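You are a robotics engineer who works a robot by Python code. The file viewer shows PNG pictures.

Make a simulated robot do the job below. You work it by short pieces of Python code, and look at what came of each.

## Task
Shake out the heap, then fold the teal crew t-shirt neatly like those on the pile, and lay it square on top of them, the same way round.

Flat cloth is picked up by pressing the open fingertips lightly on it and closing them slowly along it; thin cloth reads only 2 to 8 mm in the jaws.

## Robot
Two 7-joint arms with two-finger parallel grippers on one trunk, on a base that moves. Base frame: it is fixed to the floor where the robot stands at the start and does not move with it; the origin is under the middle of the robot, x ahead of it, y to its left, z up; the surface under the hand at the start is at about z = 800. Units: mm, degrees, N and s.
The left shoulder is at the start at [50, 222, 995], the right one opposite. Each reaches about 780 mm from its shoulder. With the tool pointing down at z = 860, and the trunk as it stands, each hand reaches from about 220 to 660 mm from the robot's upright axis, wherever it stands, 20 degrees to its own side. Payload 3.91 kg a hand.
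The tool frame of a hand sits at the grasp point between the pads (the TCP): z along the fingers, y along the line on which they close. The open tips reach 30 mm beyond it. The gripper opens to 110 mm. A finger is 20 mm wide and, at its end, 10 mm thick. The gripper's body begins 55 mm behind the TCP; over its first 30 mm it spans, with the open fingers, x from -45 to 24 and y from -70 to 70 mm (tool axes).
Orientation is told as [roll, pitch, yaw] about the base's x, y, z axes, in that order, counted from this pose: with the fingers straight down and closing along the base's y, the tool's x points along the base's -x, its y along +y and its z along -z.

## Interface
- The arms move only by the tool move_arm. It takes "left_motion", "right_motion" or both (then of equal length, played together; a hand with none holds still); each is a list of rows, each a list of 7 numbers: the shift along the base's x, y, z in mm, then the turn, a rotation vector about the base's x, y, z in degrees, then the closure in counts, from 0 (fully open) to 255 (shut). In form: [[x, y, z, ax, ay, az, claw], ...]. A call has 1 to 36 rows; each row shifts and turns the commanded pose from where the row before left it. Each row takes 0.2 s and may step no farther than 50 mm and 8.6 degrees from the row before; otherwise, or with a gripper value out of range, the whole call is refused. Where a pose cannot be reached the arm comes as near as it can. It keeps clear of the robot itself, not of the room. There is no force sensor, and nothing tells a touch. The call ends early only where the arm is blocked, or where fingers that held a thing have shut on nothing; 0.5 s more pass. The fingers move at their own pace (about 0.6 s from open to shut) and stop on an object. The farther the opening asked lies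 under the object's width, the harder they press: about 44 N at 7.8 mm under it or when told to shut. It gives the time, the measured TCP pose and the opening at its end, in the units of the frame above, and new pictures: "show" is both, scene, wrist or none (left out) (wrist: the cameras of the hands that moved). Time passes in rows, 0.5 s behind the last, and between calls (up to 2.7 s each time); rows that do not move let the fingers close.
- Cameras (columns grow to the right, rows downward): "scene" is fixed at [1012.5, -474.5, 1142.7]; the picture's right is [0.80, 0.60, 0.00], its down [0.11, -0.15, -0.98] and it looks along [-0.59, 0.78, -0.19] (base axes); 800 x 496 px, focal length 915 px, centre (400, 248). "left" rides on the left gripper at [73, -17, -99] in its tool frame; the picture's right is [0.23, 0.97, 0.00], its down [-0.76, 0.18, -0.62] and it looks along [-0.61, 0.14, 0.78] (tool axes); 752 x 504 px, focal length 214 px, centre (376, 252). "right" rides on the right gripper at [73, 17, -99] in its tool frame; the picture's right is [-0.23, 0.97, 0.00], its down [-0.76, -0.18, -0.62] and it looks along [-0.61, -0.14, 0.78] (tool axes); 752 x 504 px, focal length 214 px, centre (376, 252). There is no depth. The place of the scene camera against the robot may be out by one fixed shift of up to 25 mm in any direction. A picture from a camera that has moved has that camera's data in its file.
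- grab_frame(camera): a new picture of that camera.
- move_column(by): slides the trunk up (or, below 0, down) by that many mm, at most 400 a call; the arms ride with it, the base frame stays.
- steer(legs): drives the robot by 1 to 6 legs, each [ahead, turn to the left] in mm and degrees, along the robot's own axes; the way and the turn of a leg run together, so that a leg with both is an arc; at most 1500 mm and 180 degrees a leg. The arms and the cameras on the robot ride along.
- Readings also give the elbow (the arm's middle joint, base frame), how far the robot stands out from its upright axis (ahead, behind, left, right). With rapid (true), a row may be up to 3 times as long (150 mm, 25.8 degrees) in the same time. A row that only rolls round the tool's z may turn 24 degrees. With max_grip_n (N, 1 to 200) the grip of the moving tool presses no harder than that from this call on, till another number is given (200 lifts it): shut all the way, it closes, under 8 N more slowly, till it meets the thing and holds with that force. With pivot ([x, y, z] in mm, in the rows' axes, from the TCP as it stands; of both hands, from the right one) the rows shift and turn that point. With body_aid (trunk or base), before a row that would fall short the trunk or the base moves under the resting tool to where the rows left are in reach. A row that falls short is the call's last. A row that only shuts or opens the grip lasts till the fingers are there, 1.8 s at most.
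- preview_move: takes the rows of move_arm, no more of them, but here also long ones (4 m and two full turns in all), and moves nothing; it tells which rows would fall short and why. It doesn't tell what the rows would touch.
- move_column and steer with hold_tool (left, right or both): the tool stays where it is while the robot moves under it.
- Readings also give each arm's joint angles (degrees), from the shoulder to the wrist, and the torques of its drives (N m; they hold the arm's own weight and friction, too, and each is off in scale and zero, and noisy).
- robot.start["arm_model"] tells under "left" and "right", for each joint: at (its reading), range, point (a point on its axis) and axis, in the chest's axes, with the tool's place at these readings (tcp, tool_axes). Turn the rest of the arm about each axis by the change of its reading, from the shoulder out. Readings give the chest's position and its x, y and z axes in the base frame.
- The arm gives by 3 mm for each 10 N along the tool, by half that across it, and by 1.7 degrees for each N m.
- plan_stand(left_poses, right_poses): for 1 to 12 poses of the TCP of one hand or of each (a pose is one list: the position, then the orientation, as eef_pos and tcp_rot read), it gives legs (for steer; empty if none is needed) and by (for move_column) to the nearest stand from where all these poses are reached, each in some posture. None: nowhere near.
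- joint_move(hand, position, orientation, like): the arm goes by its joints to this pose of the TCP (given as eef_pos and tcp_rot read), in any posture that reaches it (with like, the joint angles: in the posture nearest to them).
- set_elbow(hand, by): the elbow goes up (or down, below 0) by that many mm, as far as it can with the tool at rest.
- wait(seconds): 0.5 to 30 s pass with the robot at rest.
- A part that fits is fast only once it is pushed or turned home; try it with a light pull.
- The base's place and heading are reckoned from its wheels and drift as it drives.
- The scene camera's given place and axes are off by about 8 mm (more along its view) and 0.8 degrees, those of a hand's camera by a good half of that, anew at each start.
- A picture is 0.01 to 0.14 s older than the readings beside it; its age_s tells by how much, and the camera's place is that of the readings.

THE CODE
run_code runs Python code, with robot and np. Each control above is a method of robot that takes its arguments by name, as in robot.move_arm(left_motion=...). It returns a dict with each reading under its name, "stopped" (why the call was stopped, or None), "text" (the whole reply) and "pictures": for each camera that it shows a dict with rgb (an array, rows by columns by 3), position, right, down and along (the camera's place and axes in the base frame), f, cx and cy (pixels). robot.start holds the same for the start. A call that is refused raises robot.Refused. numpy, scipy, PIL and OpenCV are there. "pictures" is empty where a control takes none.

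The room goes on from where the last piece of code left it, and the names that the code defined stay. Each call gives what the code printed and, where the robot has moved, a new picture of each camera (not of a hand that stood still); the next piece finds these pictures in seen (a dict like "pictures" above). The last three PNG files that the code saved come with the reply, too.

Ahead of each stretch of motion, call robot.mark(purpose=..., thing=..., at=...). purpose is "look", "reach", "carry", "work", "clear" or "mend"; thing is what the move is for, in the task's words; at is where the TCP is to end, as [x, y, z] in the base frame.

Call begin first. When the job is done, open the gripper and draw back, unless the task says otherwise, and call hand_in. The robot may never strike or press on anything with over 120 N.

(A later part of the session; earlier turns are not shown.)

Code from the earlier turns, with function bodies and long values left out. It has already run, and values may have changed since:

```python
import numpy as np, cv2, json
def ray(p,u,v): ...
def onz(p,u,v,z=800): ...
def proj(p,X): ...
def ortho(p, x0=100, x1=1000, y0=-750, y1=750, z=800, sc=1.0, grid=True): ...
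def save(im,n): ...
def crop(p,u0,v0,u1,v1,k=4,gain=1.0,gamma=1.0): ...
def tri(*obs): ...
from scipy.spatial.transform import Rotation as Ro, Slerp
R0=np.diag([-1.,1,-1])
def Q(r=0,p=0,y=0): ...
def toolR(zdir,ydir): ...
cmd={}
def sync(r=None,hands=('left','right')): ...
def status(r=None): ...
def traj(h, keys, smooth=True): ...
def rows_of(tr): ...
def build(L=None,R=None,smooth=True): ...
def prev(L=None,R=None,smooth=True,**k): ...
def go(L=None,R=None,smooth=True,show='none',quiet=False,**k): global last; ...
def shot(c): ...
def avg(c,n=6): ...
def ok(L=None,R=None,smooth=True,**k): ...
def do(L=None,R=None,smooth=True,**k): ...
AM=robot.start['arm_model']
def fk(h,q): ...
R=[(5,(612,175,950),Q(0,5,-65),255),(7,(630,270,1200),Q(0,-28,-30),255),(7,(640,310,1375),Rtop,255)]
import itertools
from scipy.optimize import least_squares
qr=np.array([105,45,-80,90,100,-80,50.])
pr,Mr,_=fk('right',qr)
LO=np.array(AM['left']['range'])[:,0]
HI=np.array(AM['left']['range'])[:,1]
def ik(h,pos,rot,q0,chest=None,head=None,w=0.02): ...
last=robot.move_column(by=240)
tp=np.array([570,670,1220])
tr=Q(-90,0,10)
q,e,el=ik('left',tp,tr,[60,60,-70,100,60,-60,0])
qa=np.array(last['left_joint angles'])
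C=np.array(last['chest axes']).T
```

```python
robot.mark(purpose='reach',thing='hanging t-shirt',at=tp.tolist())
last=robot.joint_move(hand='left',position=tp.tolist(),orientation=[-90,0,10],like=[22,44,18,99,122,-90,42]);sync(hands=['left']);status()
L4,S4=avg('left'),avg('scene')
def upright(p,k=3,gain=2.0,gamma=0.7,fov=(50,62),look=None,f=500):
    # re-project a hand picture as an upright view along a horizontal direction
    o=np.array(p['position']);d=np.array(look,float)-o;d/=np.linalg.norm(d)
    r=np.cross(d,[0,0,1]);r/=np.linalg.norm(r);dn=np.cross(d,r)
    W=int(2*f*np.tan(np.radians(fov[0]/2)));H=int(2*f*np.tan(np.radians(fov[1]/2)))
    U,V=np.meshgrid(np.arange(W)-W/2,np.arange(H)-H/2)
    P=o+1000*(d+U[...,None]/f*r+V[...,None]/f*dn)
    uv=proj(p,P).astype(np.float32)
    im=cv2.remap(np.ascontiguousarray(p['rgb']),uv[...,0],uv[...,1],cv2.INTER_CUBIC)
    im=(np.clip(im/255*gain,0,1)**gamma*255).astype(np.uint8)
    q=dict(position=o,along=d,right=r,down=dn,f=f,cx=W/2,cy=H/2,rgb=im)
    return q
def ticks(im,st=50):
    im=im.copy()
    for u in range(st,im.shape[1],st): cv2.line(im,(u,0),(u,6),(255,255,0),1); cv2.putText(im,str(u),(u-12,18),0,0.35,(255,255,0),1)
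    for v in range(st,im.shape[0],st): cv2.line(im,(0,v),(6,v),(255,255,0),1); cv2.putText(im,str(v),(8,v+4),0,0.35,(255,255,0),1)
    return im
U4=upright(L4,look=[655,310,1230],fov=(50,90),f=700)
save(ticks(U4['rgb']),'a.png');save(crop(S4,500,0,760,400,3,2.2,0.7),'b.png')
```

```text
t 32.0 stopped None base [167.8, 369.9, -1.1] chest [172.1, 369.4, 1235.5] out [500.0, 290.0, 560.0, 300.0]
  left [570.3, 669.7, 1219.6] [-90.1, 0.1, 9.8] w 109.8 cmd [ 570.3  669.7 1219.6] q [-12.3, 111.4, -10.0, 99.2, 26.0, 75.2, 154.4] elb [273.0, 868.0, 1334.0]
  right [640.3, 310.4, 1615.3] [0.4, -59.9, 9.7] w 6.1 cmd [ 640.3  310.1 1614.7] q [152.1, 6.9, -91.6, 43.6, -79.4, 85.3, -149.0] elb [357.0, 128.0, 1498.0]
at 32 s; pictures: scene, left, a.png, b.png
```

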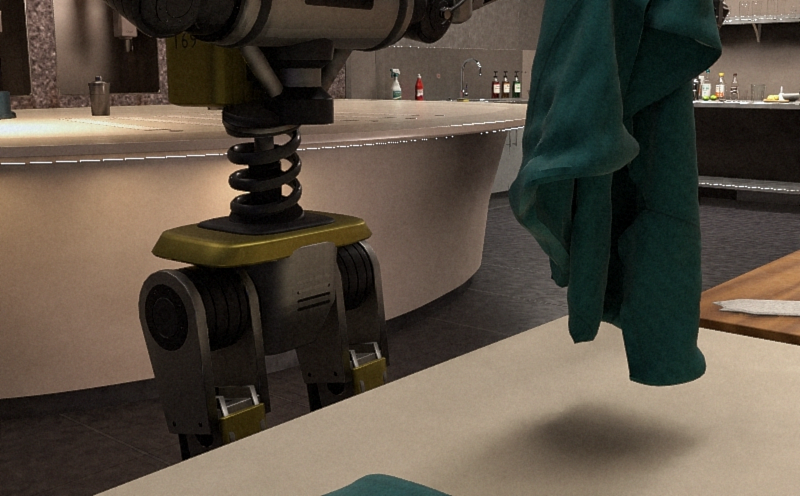

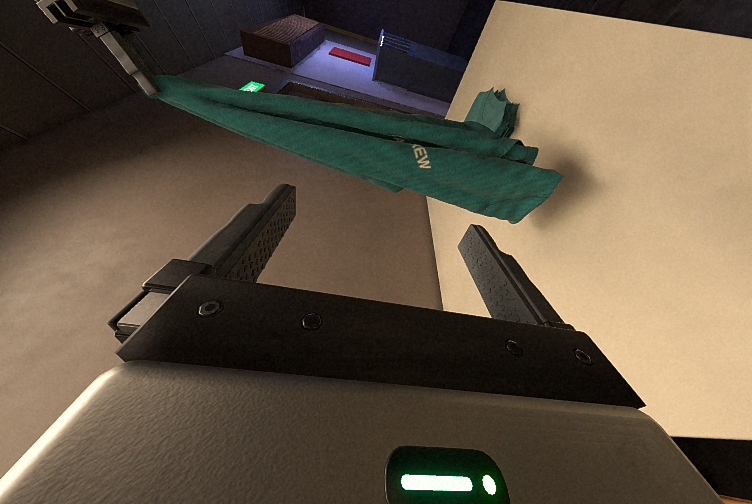

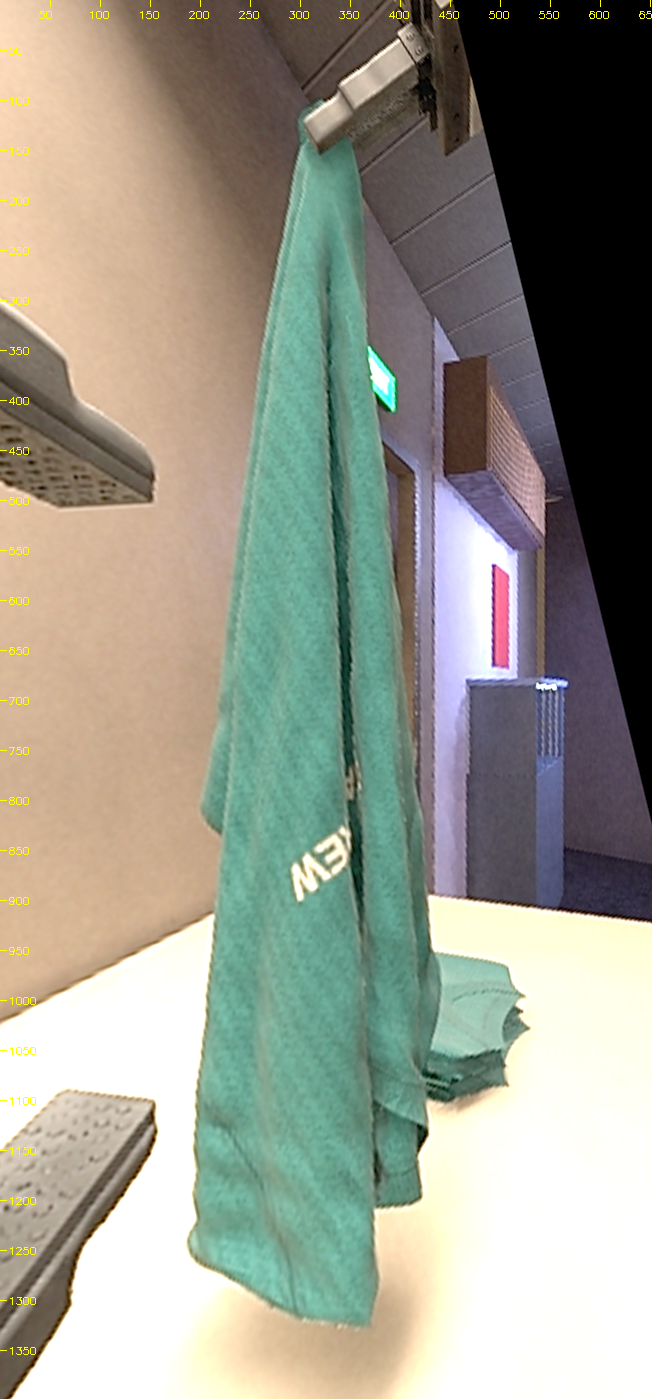

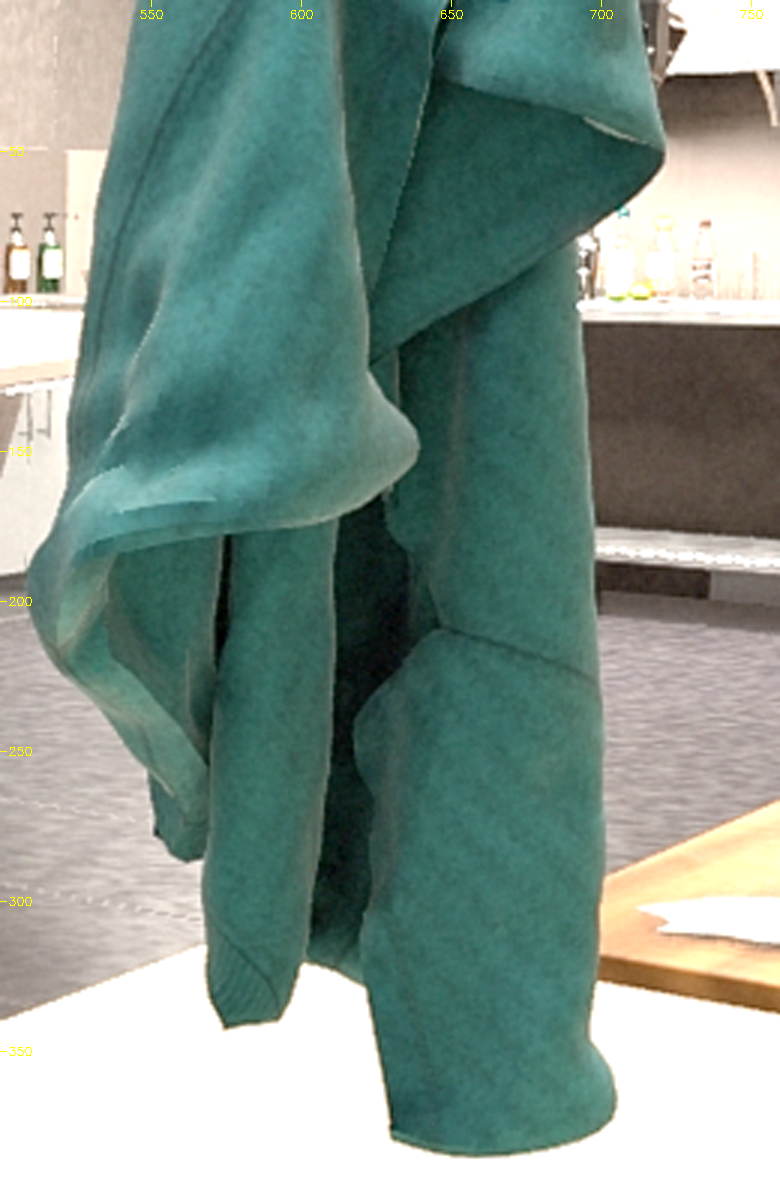

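```python
L4,S4=avg('left',8),avg('scene',8)
U4=upright(L4,look=[655,310,1000],fov=(44,50),f=1200,gain=1.8)
save(ticks(U4['rgb']),'a.png');save(crop(S4,490,90,730,400,4,2.2,0.7),'b.png')
def epi(pa,u,v,pb,ts):
    o,d=ray(pa,u,v);return [((o+d*t).round().tolist(),proj(pb,o+d*t).round().tolist()) for t in ts]
for uv in [(560,285),(582,341),(665,385),(638,150),(510,193),(721,52)]:
    print(uv,epi(S4,*uv,U4,[800,850,900,950,1000]))
```

```text
(560, 285) [([659.0, 220.0, 963.0], [540.0, 550.0]), ([637.0, 264.0, 952.0], [553.0, 614.0]), ([615.0, 307.0, 941.0], [569.0, 687.0]), ([593.0, 351.0, 930.0], [587.0, 771.0]), ([571.0, 394.0, 919.0], [608.0, 868.0])]
(582, 341) [([682.0, 219.0, 918.0], [498.0, 617.0]), ([662.0, 262.0, 904.0], [506.0, 686.0]), ([641.0, 305.0, 890.0], [515.0, 764.0]), ([620.0, 349.0, 876.0], [525.0, 852.0]), ([600.0, 392.0, 862.0], [536.0, 953.0])]
(665, 385) [([750.0, 237.0, 888.0], [374.0, 657.0]), ([734.0, 281.0, 872.0], [366.0, 729.0]), ([717.0, 326.0, 856.0], [358.0, 809.0]), ([701.0, 370.0, 840.0], [348.0, 899.0]), ([684.0, 415.0, 824.0], [338.0, 1001.0])]
(638, 150) [([706.0, 262.0, 1079.0], [419.0, 346.0]), ([687.0, 308.0, 1075.0], [417.0, 388.0]), ([668.0, 354.0, 1071.0], [413.0, 438.0]), ([649.0, 400.0, 1067.0], [410.0, 498.0]), ([630.0, 446.0, 1063.0], [405.0, 571.0])]
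(510, 193) [([613.0, 211.0, 1041.0], [639.0, 415.0]), ([588.0, 254.0, 1034.0], [668.0, 464.0]), ([563.0, 297.0, 1028.0], [701.0, 522.0]), ([538.0, 340.0, 1021.0], [741.0, 590.0]), ([513.0, 382.0, 1015.0], [788.0, 672.0])]
(721, 52) [([763.0, 285.0, 1159.0], [273.0, 165.0]), ([747.0, 333.0, 1160.0], [246.0, 181.0]), ([731.0, 380.0, 1161.0], [213.0, 201.0]), ([716.0, 428.0, 1162.0], [173.0, 225.0]), ([700.0, 475.0, 1163.0], [122.0, 255.0])]
at 32 s; pictures: a.png, b.png
```

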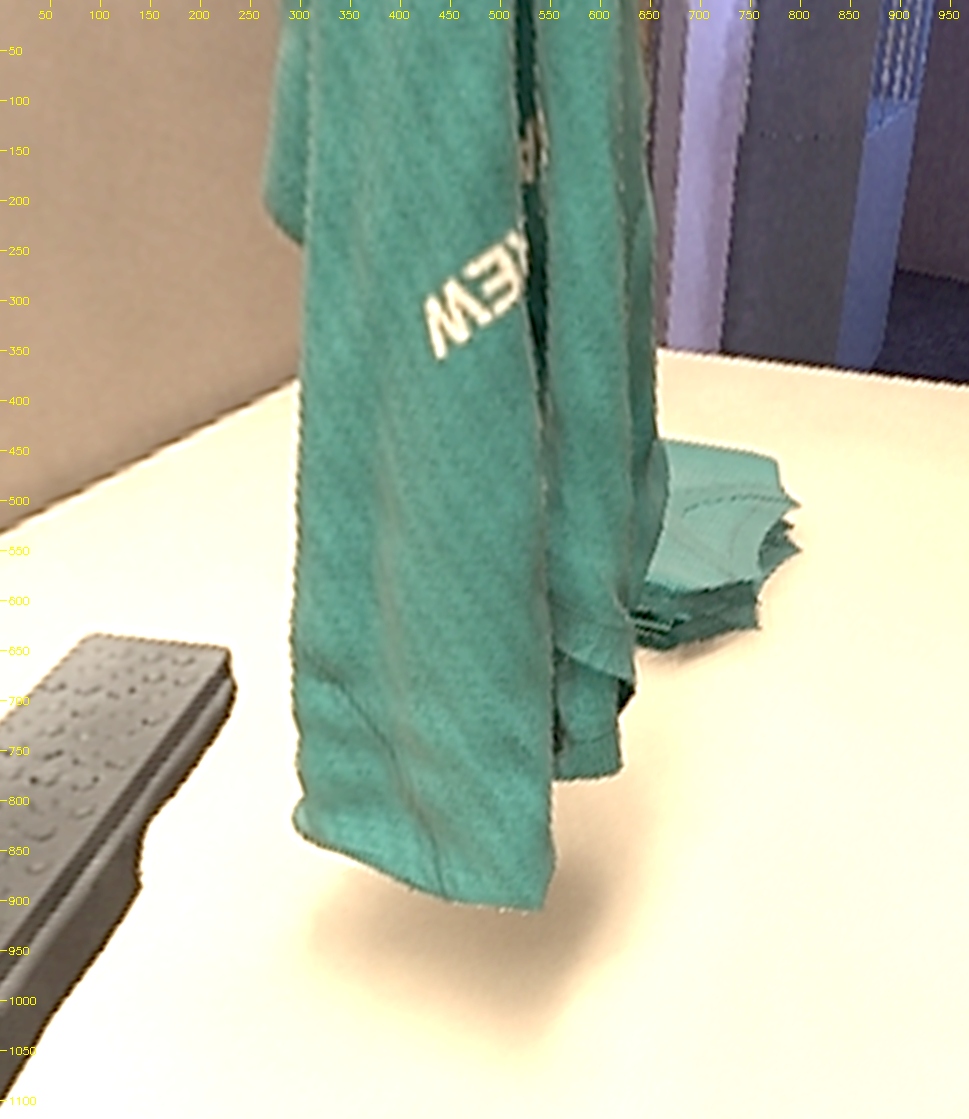

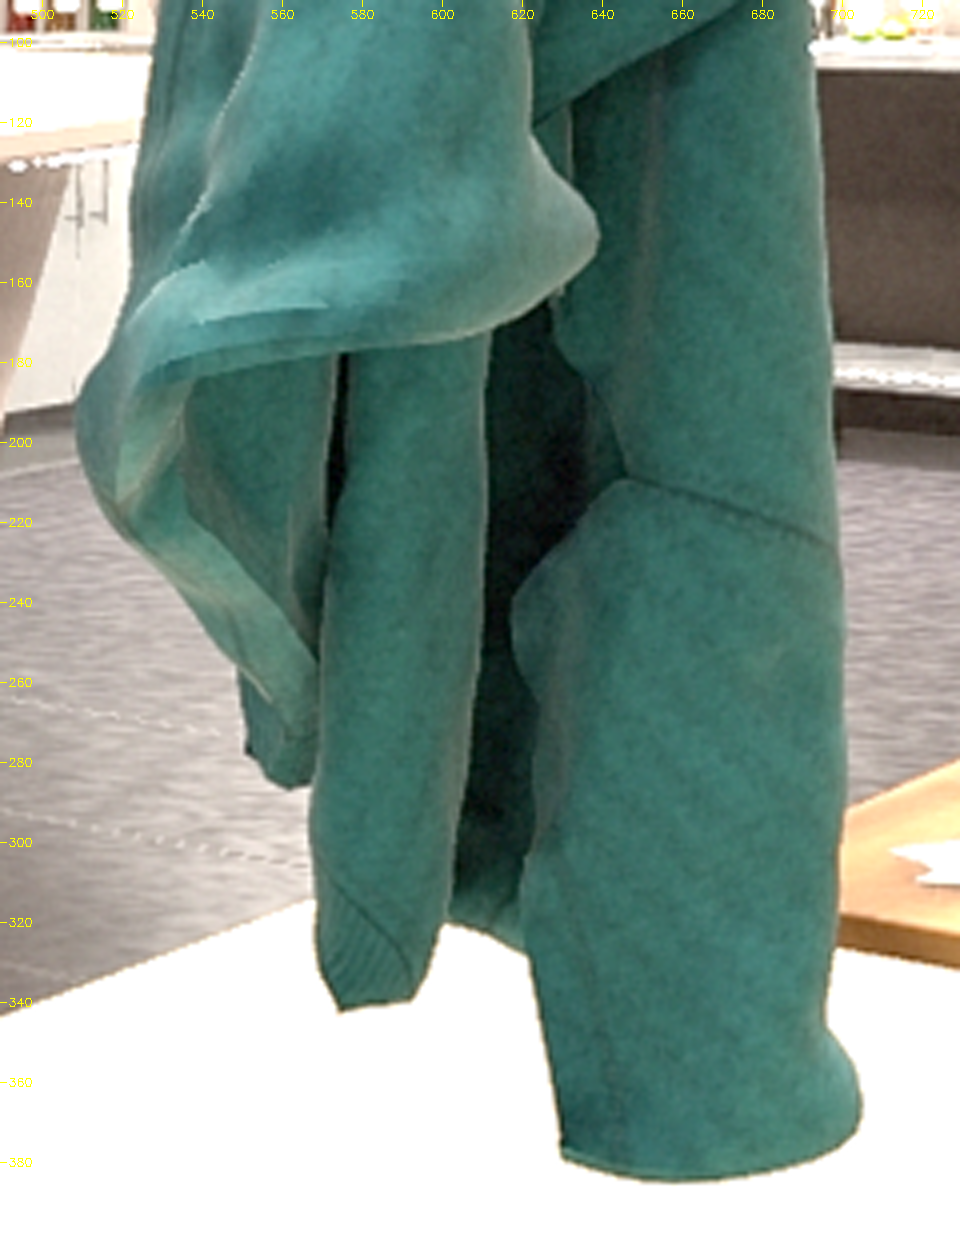

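```python
def troll(rot,deg): # roll about the tool's z
    z=rot.as_matrix()@R0@[0,0,1];return Ro.from_rotvec(z*np.radians(deg))*rot
Rr=troll(cmd['right'][1],95)
for yd in ([.7,.7,0],[-.7,-.7,0]):
    Rl=toolR([.68,-.7,-.15],yd)
    print((Rl.as_matrix()@R0).round(2).tolist(),ik('left',[470,490,1030],Rl,last['left_joint angles']),(Rl*cmd['left'][1].inv()).magnitude()*57.3)
    print(ok(L=[(14,(470,490,1030),Rl,0)],R=[(14,None,Rr,255)]))
```

```text
[[-0.11, 0.72, 0.69], [0.11, 0.7, -0.71], [-0.99, -0.0, -0.15]] (array([-32.,  64., -20., 144., -55., -10.,  90.]), 5.5, array([ 176.,  856., 1109.])) 92.83921140653518
left hand would fall short: row 12, 13, 14 (row 12: joint 4 at its end (1 is at the shoulder); short by 20.0 mm and 7.0 degrees; the last pose is in reach with the trunk moved by -400.0 mm; with body_aid the robot looks for a place from which the rows are in reach)
False
[[0.11, -0.72, 0.69], [-0.11, -0.7, -0.71], [0.99, 0.0, -0.15]] (array([ -8.,  76., -47., 144., 107.,  23., 113.]), 5.5, array([ 233.,  876., 1149.])) 97.76691041232581
left hand would fall short: row 13, 14 (row 13: joint 4 at its end (1 is at the shoulder); short by 10.0 mm and 4.0 degrees; the last pose is in reach with the trunk moved by -400.0 mm; with body_aid the robot looks for a place from which the rows are in reach)
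False
at 32 s; pictures: scene
```

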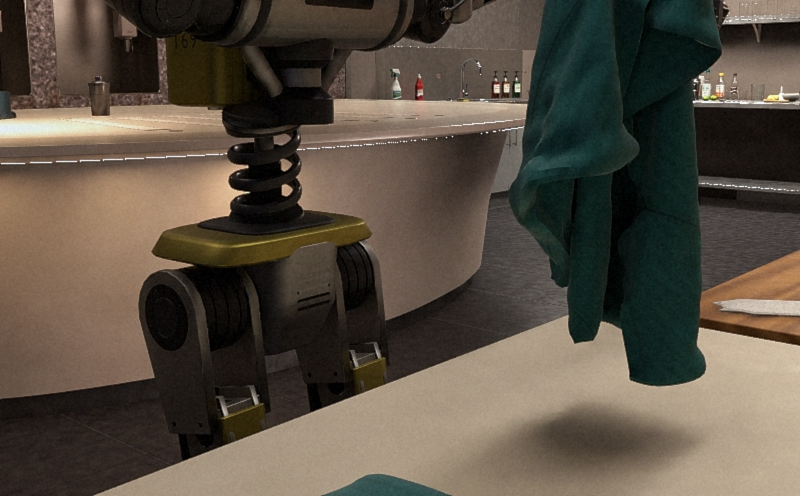

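```python
robot.mark(purpose='work',thing='t-shirt (turn its shoulder to the left hand)',at=[640,310,1615])
do(R=[(3,None,troll(cmd['right'][1],18),255),(8,None,troll(cmd['right'][1],82),255),(3,None,Rr,255)])
last=robot.wait(seconds=2)
def views(look=[655,310,1050],fov=(44,56),f=1100,sc=(470,0,780,400)):
    global LL,SS,UU
    LL,SS=avg('left',4),avg('scene',4)
    UU=upright(LL,look=look,fov=fov,f=f,gain=1.8)
    save(ticks(UU['rgb']),'a.png');save(crop(SS,*sc,3,2.2,0.7),'b.png')
views()
```

```text
t 35.7 stopped None base [167.8, 369.9, -1.1] chest [172.1, 369.3, 1235.5] out [500.0, 290.0, 560.0, 300.0]
  left [570.2, 670.1, 1220.1] [-90.0, 0.0, 9.8] w 109.8 cmd [ 570.3  669.7 1219.6] q [-12.1, 111.5, -10.1, 99.1, 26.0, 75.3, 154.3] elb [273.0, 868.0, 1335.0]
  right [639.9, 310.2, 1615.5] [59.7, 4.3, -82.4] w 5.3 cmd [ 640.3  310.1 1614.7] q [152.9, 6.8, -93.5, 43.4, -77.6, 84.7, -54.5] elb [354.0, 128.0, 1500.0]
at 38 s; pictures: scene, right, a.png, b.png
```

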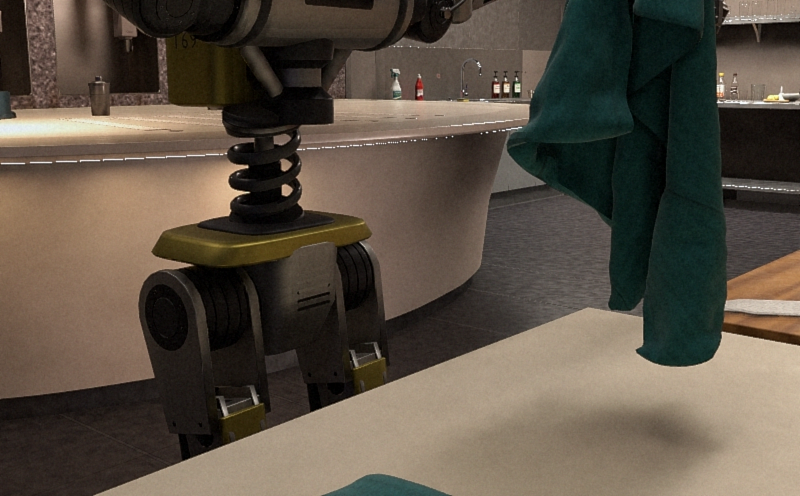

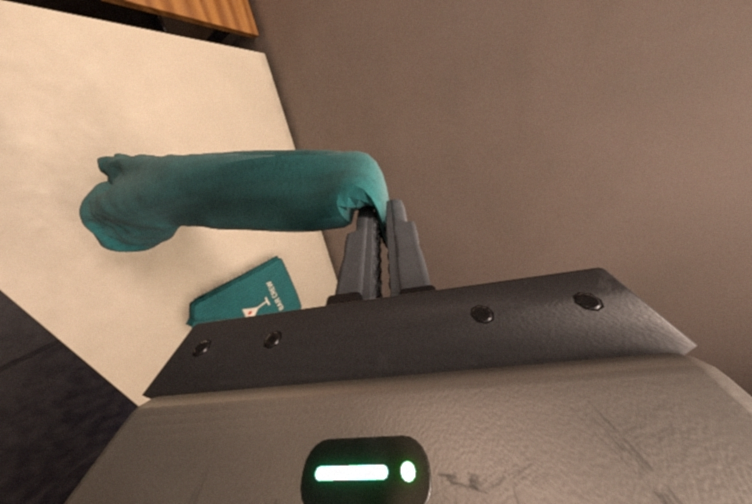

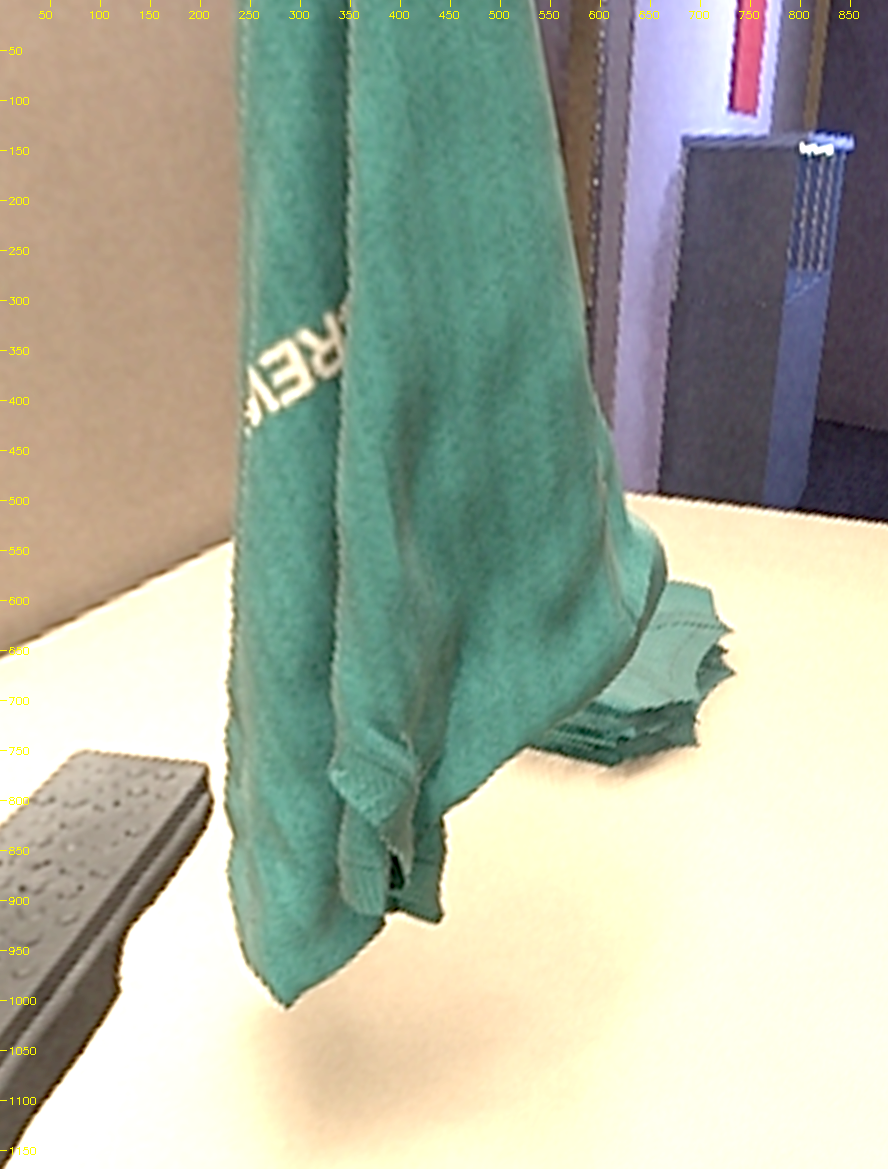

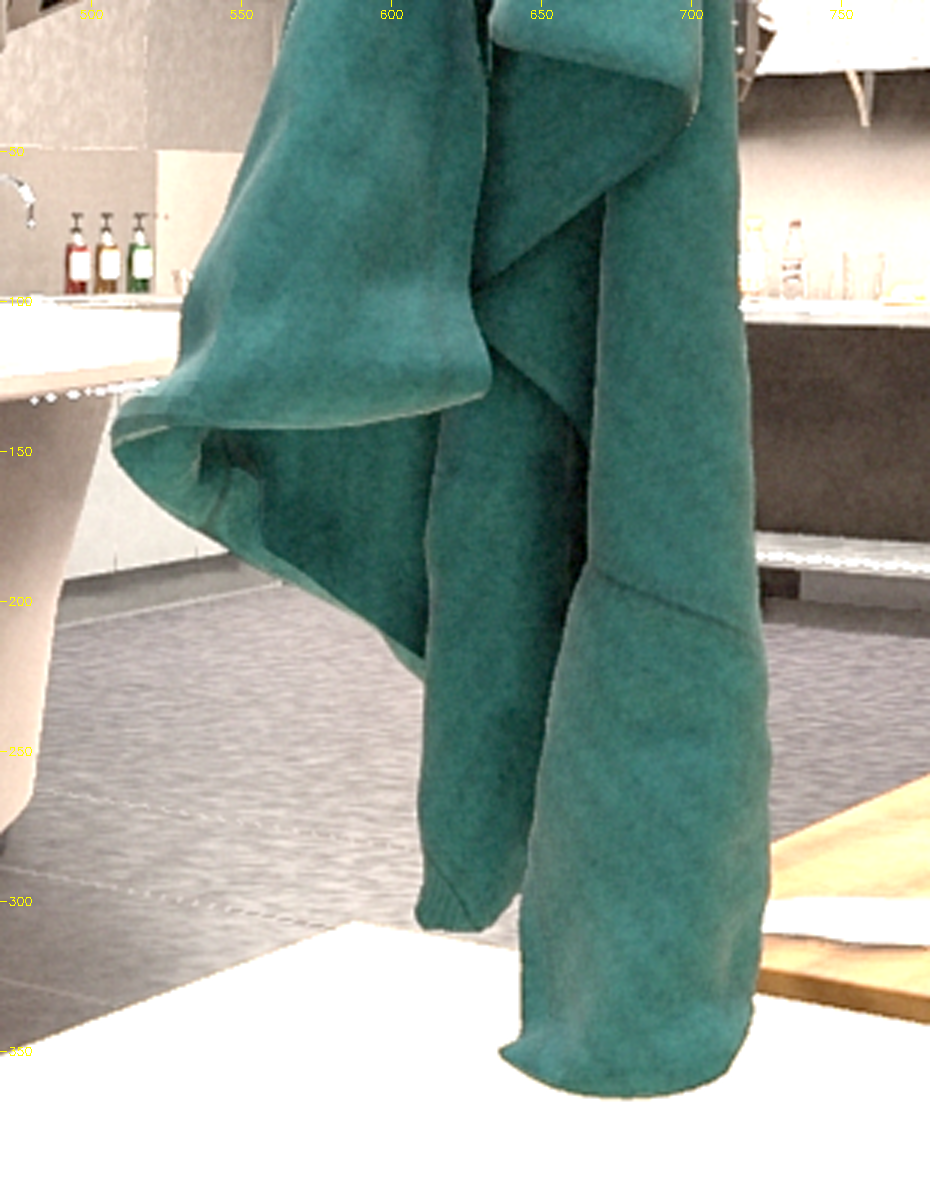

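```python
views(look=[620,310,1020],fov=(30,30),f=2000,sc=(490,90,660,260))
save(crop(SS,490,90,660,260,6,2.4,0.7),'b.png')
for uv in [(507,147),(525,168),(545,182),(575,200),(611,226),(631,131)]:
    print(uv,epi(SS,*uv,UU,[820,850,880,910,940,970]))
```

```text
(507, 147) [([598.0, 230.0, 1078.0], [698.0, 238.0]), ([583.0, 256.0, 1076.0], [732.0, 278.0]), ([567.0, 281.0, 1074.0], [769.0, 322.0]), ([552.0, 307.0, 1071.0], [810.0, 371.0]), ([537.0, 333.0, 1069.0], [856.0, 426.0]), ([522.0, 359.0, 1067.0], [908.0, 487.0])]
(525, 168) [([613.0, 237.0, 1060.0], [638.0, 303.0]), ([598.0, 263.0, 1057.0], [667.0, 349.0]), ([583.0, 289.0, 1054.0], [698.0, 398.0]), ([569.0, 315.0, 1051.0], [732.0, 453.0]), ([554.0, 341.0, 1048.0], [771.0, 514.0]), ([539.0, 367.0, 1045.0], [813.0, 582.0])]
(545, 182) [([629.0, 244.0, 1048.0], [575.0, 347.0]), ([615.0, 270.0, 1045.0], [598.0, 395.0]), ([601.0, 297.0, 1041.0], [623.0, 449.0]), ([587.0, 323.0, 1038.0], [650.0, 508.0]), ([573.0, 349.0, 1034.0], [681.0, 573.0]), ([559.0, 375.0, 1031.0], [715.0, 646.0])]
(575, 200) [([653.0, 254.0, 1033.0], [481.0, 400.0]), ([640.0, 281.0, 1029.0], [496.0, 453.0]), ([627.0, 308.0, 1025.0], [512.0, 511.0]), ([614.0, 334.0, 1021.0], [530.0, 575.0]), ([601.0, 361.0, 1017.0], [549.0, 646.0]), ([588.0, 388.0, 1013.0], [571.0, 724.0])]
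(611, 226) [([683.0, 265.0, 1011.0], [371.0, 472.0]), ([671.0, 292.0, 1007.0], [376.0, 530.0]), ([659.0, 319.0, 1002.0], [382.0, 594.0]), ([647.0, 346.0, 997.0], [388.0, 663.0]), ([635.0, 373.0, 992.0], [395.0, 740.0]), ([623.0, 400.0, 987.0], [403.0, 826.0])]
(631, 131) [([692.0, 279.0, 1094.0], [311.0, 203.0]), ([680.0, 306.0, 1092.0], [312.0, 241.0]), ([668.0, 334.0, 1090.0], [312.0, 285.0]), ([657.0, 361.0, 1088.0], [313.0, 333.0]), ([645.0, 389.0, 1086.0], [313.0, 387.0]), ([633.0, 416.0, 1085.0], [314.0, 448.0])]
at 38 s; pictures: a.png, b.png
```

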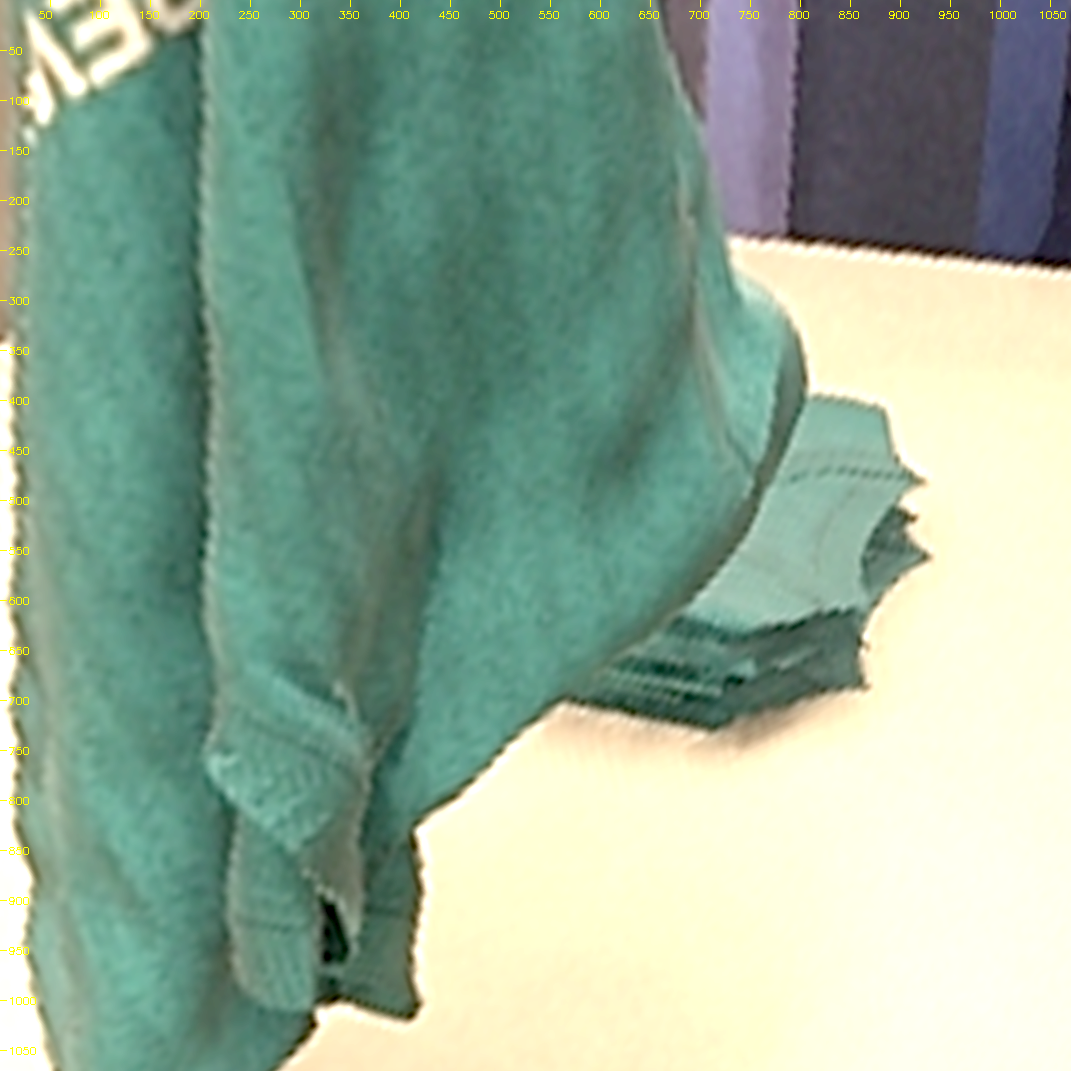

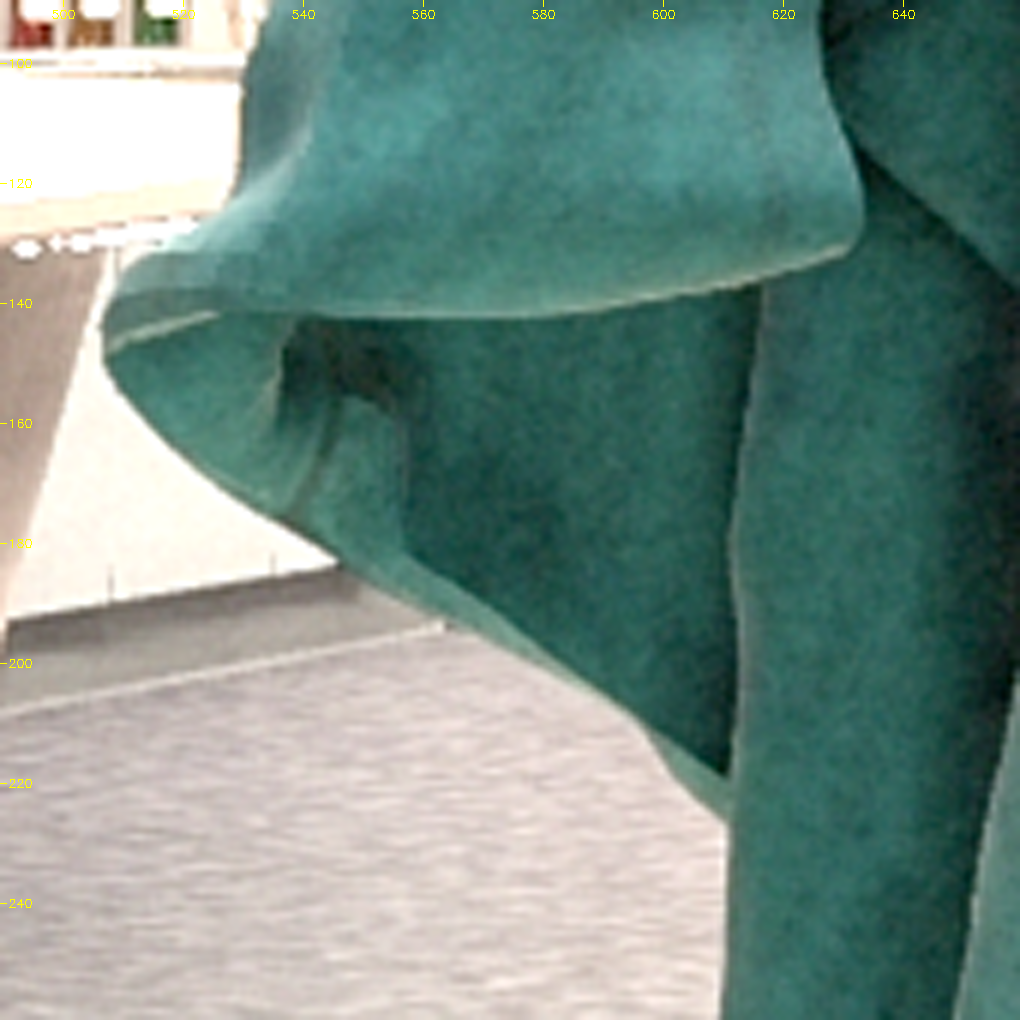

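```python
Rr2=troll(Q(0,-80,5),120)
Rl=toolR([.97,-.2,.1],[.2,.97,0])
print(ik('left',[600,390,1020],Rl,last['left_joint angles']))
R=[(16,(775,320,1590),Rr2,255)]
L=[(16,(600,390,1020),Rl,0)]
print(ok(L=L),ok(R=R))
L=[(8,(610,540,1100),Slerp([0,1],Ro.concatenate([cmd['left'][1],Rl]))(0.5),0),(8,(600,390,1020),Rl,0)]
print(ok(L,R))
for h in('left','right'): print(ok(**{h[0].upper():[(1,None,None,None)]}))
```

```text
(array([-66., 147.,  32., 138., -23., -76., 134.]), 126.1, array([ 469.,  739., 1324.]))
left hand would fall short: row 12, 13, 14, 15, 16 (row 12: joint 1, 2 at its end (1 is at the shoulder); short by 12.0 mm and 4.0 degrees; another posture of the arm reaches the last pose; with body_aid the robot looks for a place from which the rows are in reach)
False True
left hand would fall short: row 12, 13, 14, 15, 16 (row 12: joint 1, 2 at its end (1 is at the shoulder); short by 15.0 mm and 4.0 degrees; another posture of the arm reaches the last pose; with body_aid the robot looks for a place from which the rows are in reach)
False
True
True
at 38 s; pictures: scene
```

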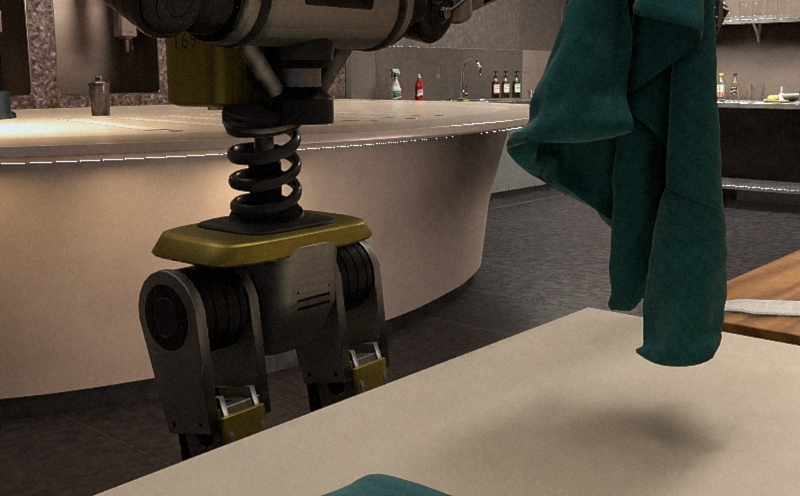

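```python
def jpath(h,q,n=9,qa=None):
    qa=np.array(last[h+'_joint angles'] if qa is None else qa);C=np.array(last['chest axes']).T;c=np.array(last['chest position'])
    out=[]
    for s in np.linspace(0,1,n):
        p,M,pts=fk(h,qa+(np.array(q)-qa)*s);out.append(C@p+c)
    out=np.array(out);d=out[-1]-out[0];d/=np.linalg.norm(d)
    dev=np.linalg.norm((out-out[0])-np.outer((out-out[0])@d,d),axis=1).max()
    return out.round(),round(dev),round(min(out[0,2],out[-1,2])-out[:,2].min())
rng=np.random.default_rng(0)
def allik(h,p,r,n=40,**k):
    S=[]
    for i in range(n):
        q,e,el=ik(h,p,r,rng.uniform(LO,HI),w=0.002,**k)
        if e<1 and not any(np.abs(q-s[0]).max()<20 for s in S): S.append((q,el))
    return S
for q,el in allik('left',[600,410,1020],Rl):
    print(q,el,jpath('left',q)[1:])
```

```text
[  89.    8. -145.  119.  160.  113.  -43.] [ 523.  612. 1213.] (82, 0)
[ -25.  -23.  -16.  119. -128.    9.  102.] [128. 471. 981.] (168, 107)
[-25. -23. -16. 119.  51.  -9. -78.] [128. 471. 981.] (138, 53)
[ 20.  30. -70. 119. -64. -62.  86.] [327. 723. 988.] (205, 116)
[ 41.  33. -92. 119. -57. -78.  96.] [ 399.  734. 1039.] (217, 119)
[ -23.  -19.  -18.  119. -153.    6.  130.] [131. 491. 971.] (195, 139)
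[  91.    5. -147.  119.  -17. -114.  140.] [ 524.  598. 1222.] (194, 146)
[ 29.  33. -80. 119. 119.  70. -90.] [ 361.  732. 1010.] (101, 0)
[  -8.   11.  -38.  119.  109.   31. -112.] [201. 633. 941.] (139, 29)
[-21. -12. -22. 119. -36.  -7.  17.] [139. 522. 959.] (120, 47)
[-10.   7. -35. 119. -71. -27.  65.] [189. 618. 941.] (160, 97)
at 38 s; pictures: none, as the robot has not moved
```

```python
robot.mark(purpose='work',thing='t-shirt (hold its shoulder out for the left hand)',at=[775,320,1590])
Rm=Slerp([0,1],Ro.concatenate([cmd['right'][1],Rr2]))
p0=cmd['right'][0];p1=np.array([775,320,1590.])
do(R=[(3,p0+(p1-p0)*.15,Rm(.15),255),(6,p0+(p1-p0)*.85,Rm(.85),255),(3,p1,Rr2,255)])
for pos in ([600,450,1030],[620,480,1030],[630,440,1040]):
  for zd in ([.9,-.42,.05],[.8,-.6,0]):
    r_=toolR(zd,[-zd[1],zd[0],0])
    for q0 in ([-10,15,-35,119,-60,-20,75],[10,35,-55,119,-50,-40,90]):
        q,e,el=ik('left',pos,r_,q0);print(pos,zd,q,e,el,jpath('left',q)[1:])
```

```text
t 40.6 stopped None base [167.8, 369.9, -1.1] chest [172.1, 369.3, 1235.5] out [640.0, 290.0, 560.0, 290.0]
  left [570.2, 670.1, 1220.1] [-90.0, 0.0, 9.8] w 109.8 cmd [ 570.3  669.7 1219.6] q [-12.1, 111.5, -10.1, 99.1, 26.0, 75.3, 154.3] elb [273.0, 868.0, 1335.0]
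  right [774.8, 319.9, 1590.2] [78.7, 29.2, -90.2] w 5.3 cmd [ 775.  320. 1590.] q [141.3, 4.0, -102.6, 43.7, -96.0, 55.4, -18.3] elb [408.0, 141.0, 1465.0]
[600, 450, 1030] [0.9, -0.42, 0.05] [ -2.  33. -37. 126. -46. -26.  68.] 0.0 [235. 741. 978.] (117, 52)
[600, 450, 1030] [0.9, -0.42, 0.05] [ 11.  43. -53. 126. -55. -38.  86.] 0.0 [ 286.  781. 1014.] (144, 72)
[600, 450, 1030] [0.8, -0.6, 0] [  7.  45. -43. 126. -37. -18.  74.] 0.0 [ 271.  792. 1020.] (111, 39)
[600, 450, 1030] [0.8, -0.6, 0] [ 16.  51. -53. 126. -49. -24.  90.] 0.0 [ 296.  809. 1045.] (127, 53)
[620, 480, 1030] [0.9, -0.42, 0.05] [ -1.  37. -33. 124. -45. -22.  72.] 0.0 [243. 761. 991.] (103, 43)
[620, 480, 1030] [0.9, -0.42, 0.05] [ 11.  47. -49. 124. -55. -33.  92.] 0.0 [ 285.  798. 1030.] (130, 61)
[620, 480, 1030] [0.8, -0.6, 0] [  7.  49. -39. 122. -39. -13.  80.] 0.0 [ 272.  806. 1034.] (97, 28)
[620, 480, 1030] [0.8, -0.6, 0] [ 13.  53. -47. 122. -51. -17.  96.] 0.0 [ 288.  818. 1053.] (114, 41)
[630, 440, 1040] [0.9, -0.42, 0.05] [  6.  32. -40. 122. -40. -28.  65.] 0.0 [272. 735. 978.] (123, 50)
[630, 440, 1040] [0.9, -0.42, 0.05] [ 18.  40. -54. 122. -48. -37.  83.] 0.0 [ 313.  769. 1013.] (145, 67)
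[630, 440, 1040] [0.8, -0.6, 0] [ 16.  44. -47. 122. -31. -20.  72.] 0.0 [ 306.  785. 1024.] (114, 37)
[630, 440, 1040] [0.8, -0.6, 0] [ 24.  48. -57. 122. -41. -24.  87.] 0.0 [ 326.  799. 1047.] (129, 48)
at 41 s; pictures: scene, right
```

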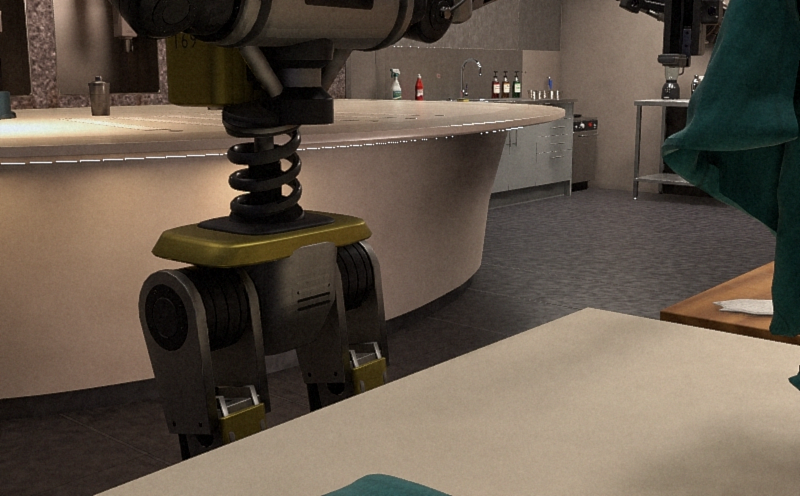

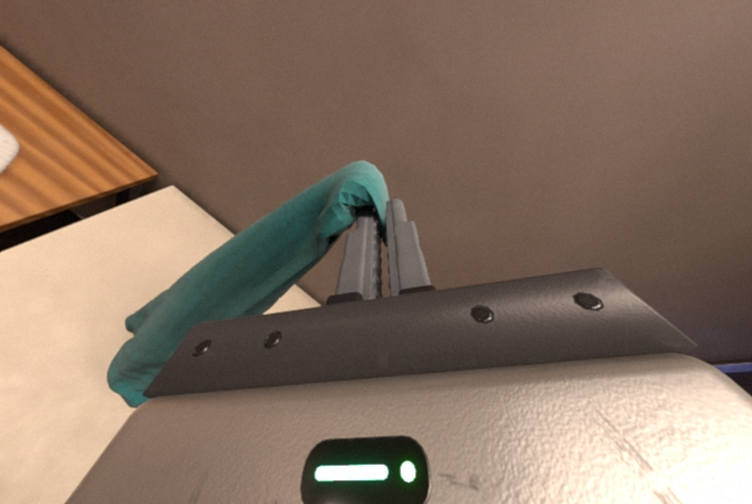

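```python
def eul(r):
    return [float(a) for a in r.as_euler('xyz',degrees=True)]
r_=toolR([.8,-.6,-.06],[.6,.8,0]);tp=[620,460,1040]
q,e,el=ik('left',tp,r_,[12,46,-45,122,-35,-18,75]);print(q,e,el,jpath('left',q)[1:],eul(r_))
robot.mark(purpose='reach',thing='shoulder of the t-shirt',at=tp)
last=robot.joint_move(hand='left',position=tp,orientation=eul(r_),like=[float(a) for a in q]);sync(hands=['left']);status()
views(look=[740,330,1040],fov=(50,50),f=1000,sc=(600,0,800,300))
```

```text
[ 18.  51. -49. 125. -27. -22.  73.] 0.0 [ 303.  811. 1050.] (102, 29) [2.5444437451708134e-14, -86.56636963754949, -36.86989764584405]
t 43.6 stopped None base [167.8, 369.9, -1.1] chest [172.1, 369.5, 1236.0] out [640.0, 290.0, 520.0, 290.0]
  left [619.8, 460.0, 1040.5] [-1.8, -86.6, -35.0] w 109.8 cmd [ 619.8  460.  1040.5] q [18.0, 51.2, -49.5, 125.4, -27.8, -22.3, 73.9] elb [304.0, 812.0, 1051.0]
  right [774.6, 320.1, 1590.4] [78.6, 29.1, -90.2] w 5.3 cmd [ 775.  320. 1590.] q [142.3, 3.8, -105.2, 44.0, -93.6, 54.4, -18.1] elb [404.0, 142.0, 1469.0]
at 44 s; pictures: scene, left, a.png, b.png
```

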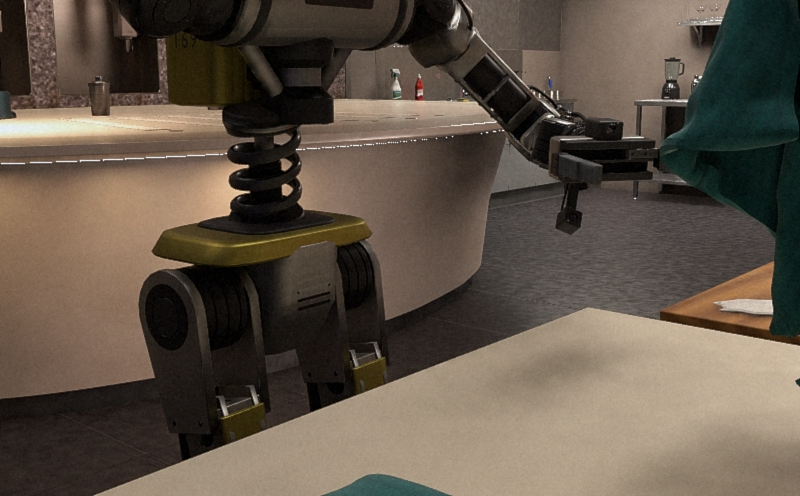

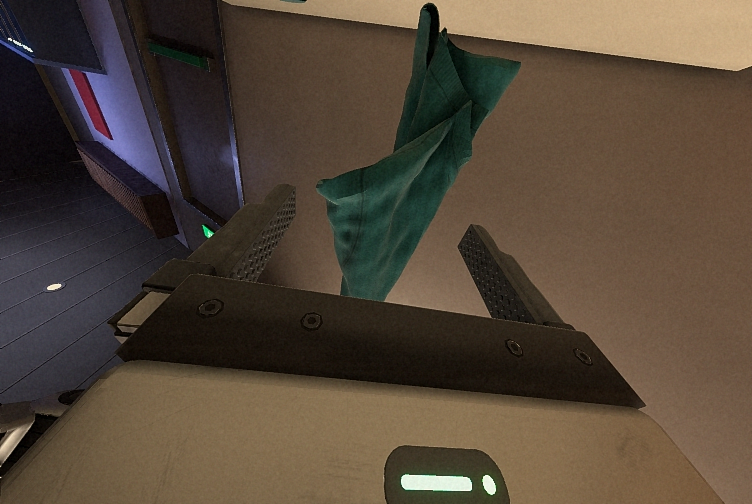

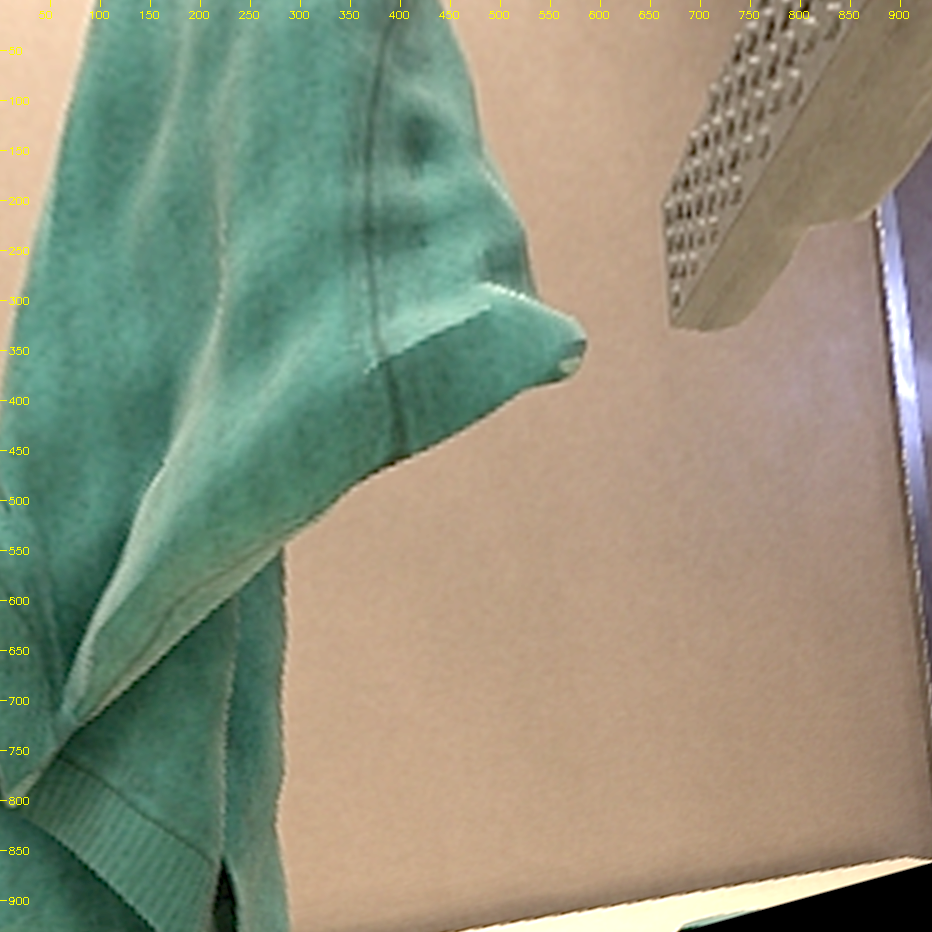

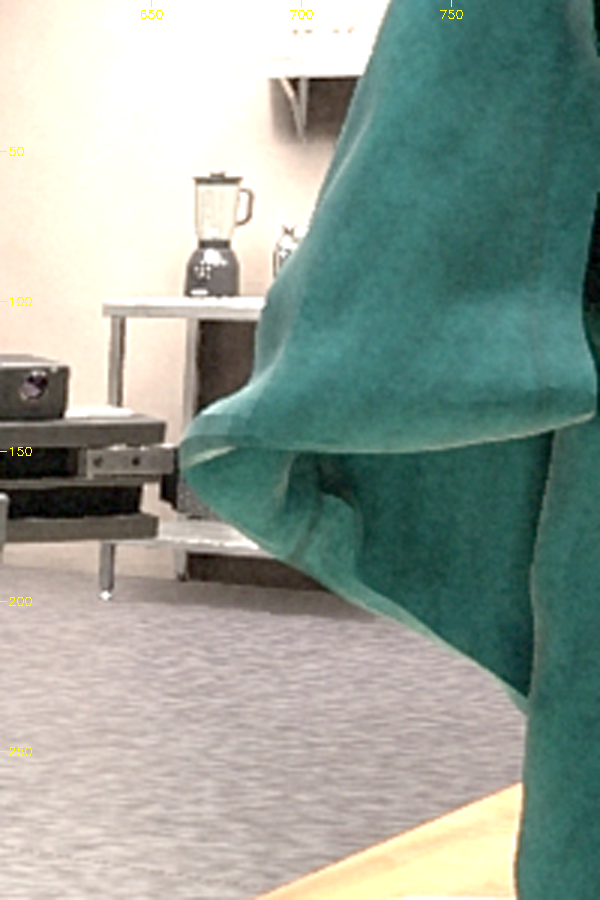

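```python
print('shoulder',tri((UU,403,455),(SS,694,186)))
print('bend',tri((UU,570,355),(SS,660,152)))
print('edge',epi(SS,735,211,UU,[860,880,900,920,940]),epi(SS,775,236,UU,[880,900,920,940]))
p,r=cmd['left'];M=r.as_matrix()@R0
print([proj(SS,p+M@np.array([0,sy*60,30])).round() for sy in(-1,1)])
save(crop(SS,540,100,720,250,6,2.4,0.7),'b.png')
```

```text
shoulder (array([ 719.6,  366.8, 1036.3]), array([3., 3.]))
bend (array([ 705.5,  319.2, 1070.2]), array([4., 4.]))
edge [([766.0, 341.0, 1023.0], [382.0, 532.0]), ([760.0, 360.0, 1020.0], [338.0, 532.0]), ([754.0, 379.0, 1018.0], [288.0, 531.0]), ([748.0, 397.0, 1015.0], [232.0, 531.0]), ([743.0, 416.0, 1012.0], [167.0, 530.0])] [([794.0, 366.0, 1000.0], [253.0, 612.0]), ([789.0, 385.0, 997.0], [199.0, 619.0]), ([784.0, 404.0, 994.0], [139.0, 626.0]), ([780.0, 423.0, 990.0], [70.0, 634.0])]
[array([597., 176.]), array([699., 173.])]
at 44 s; pictures: b.png
```

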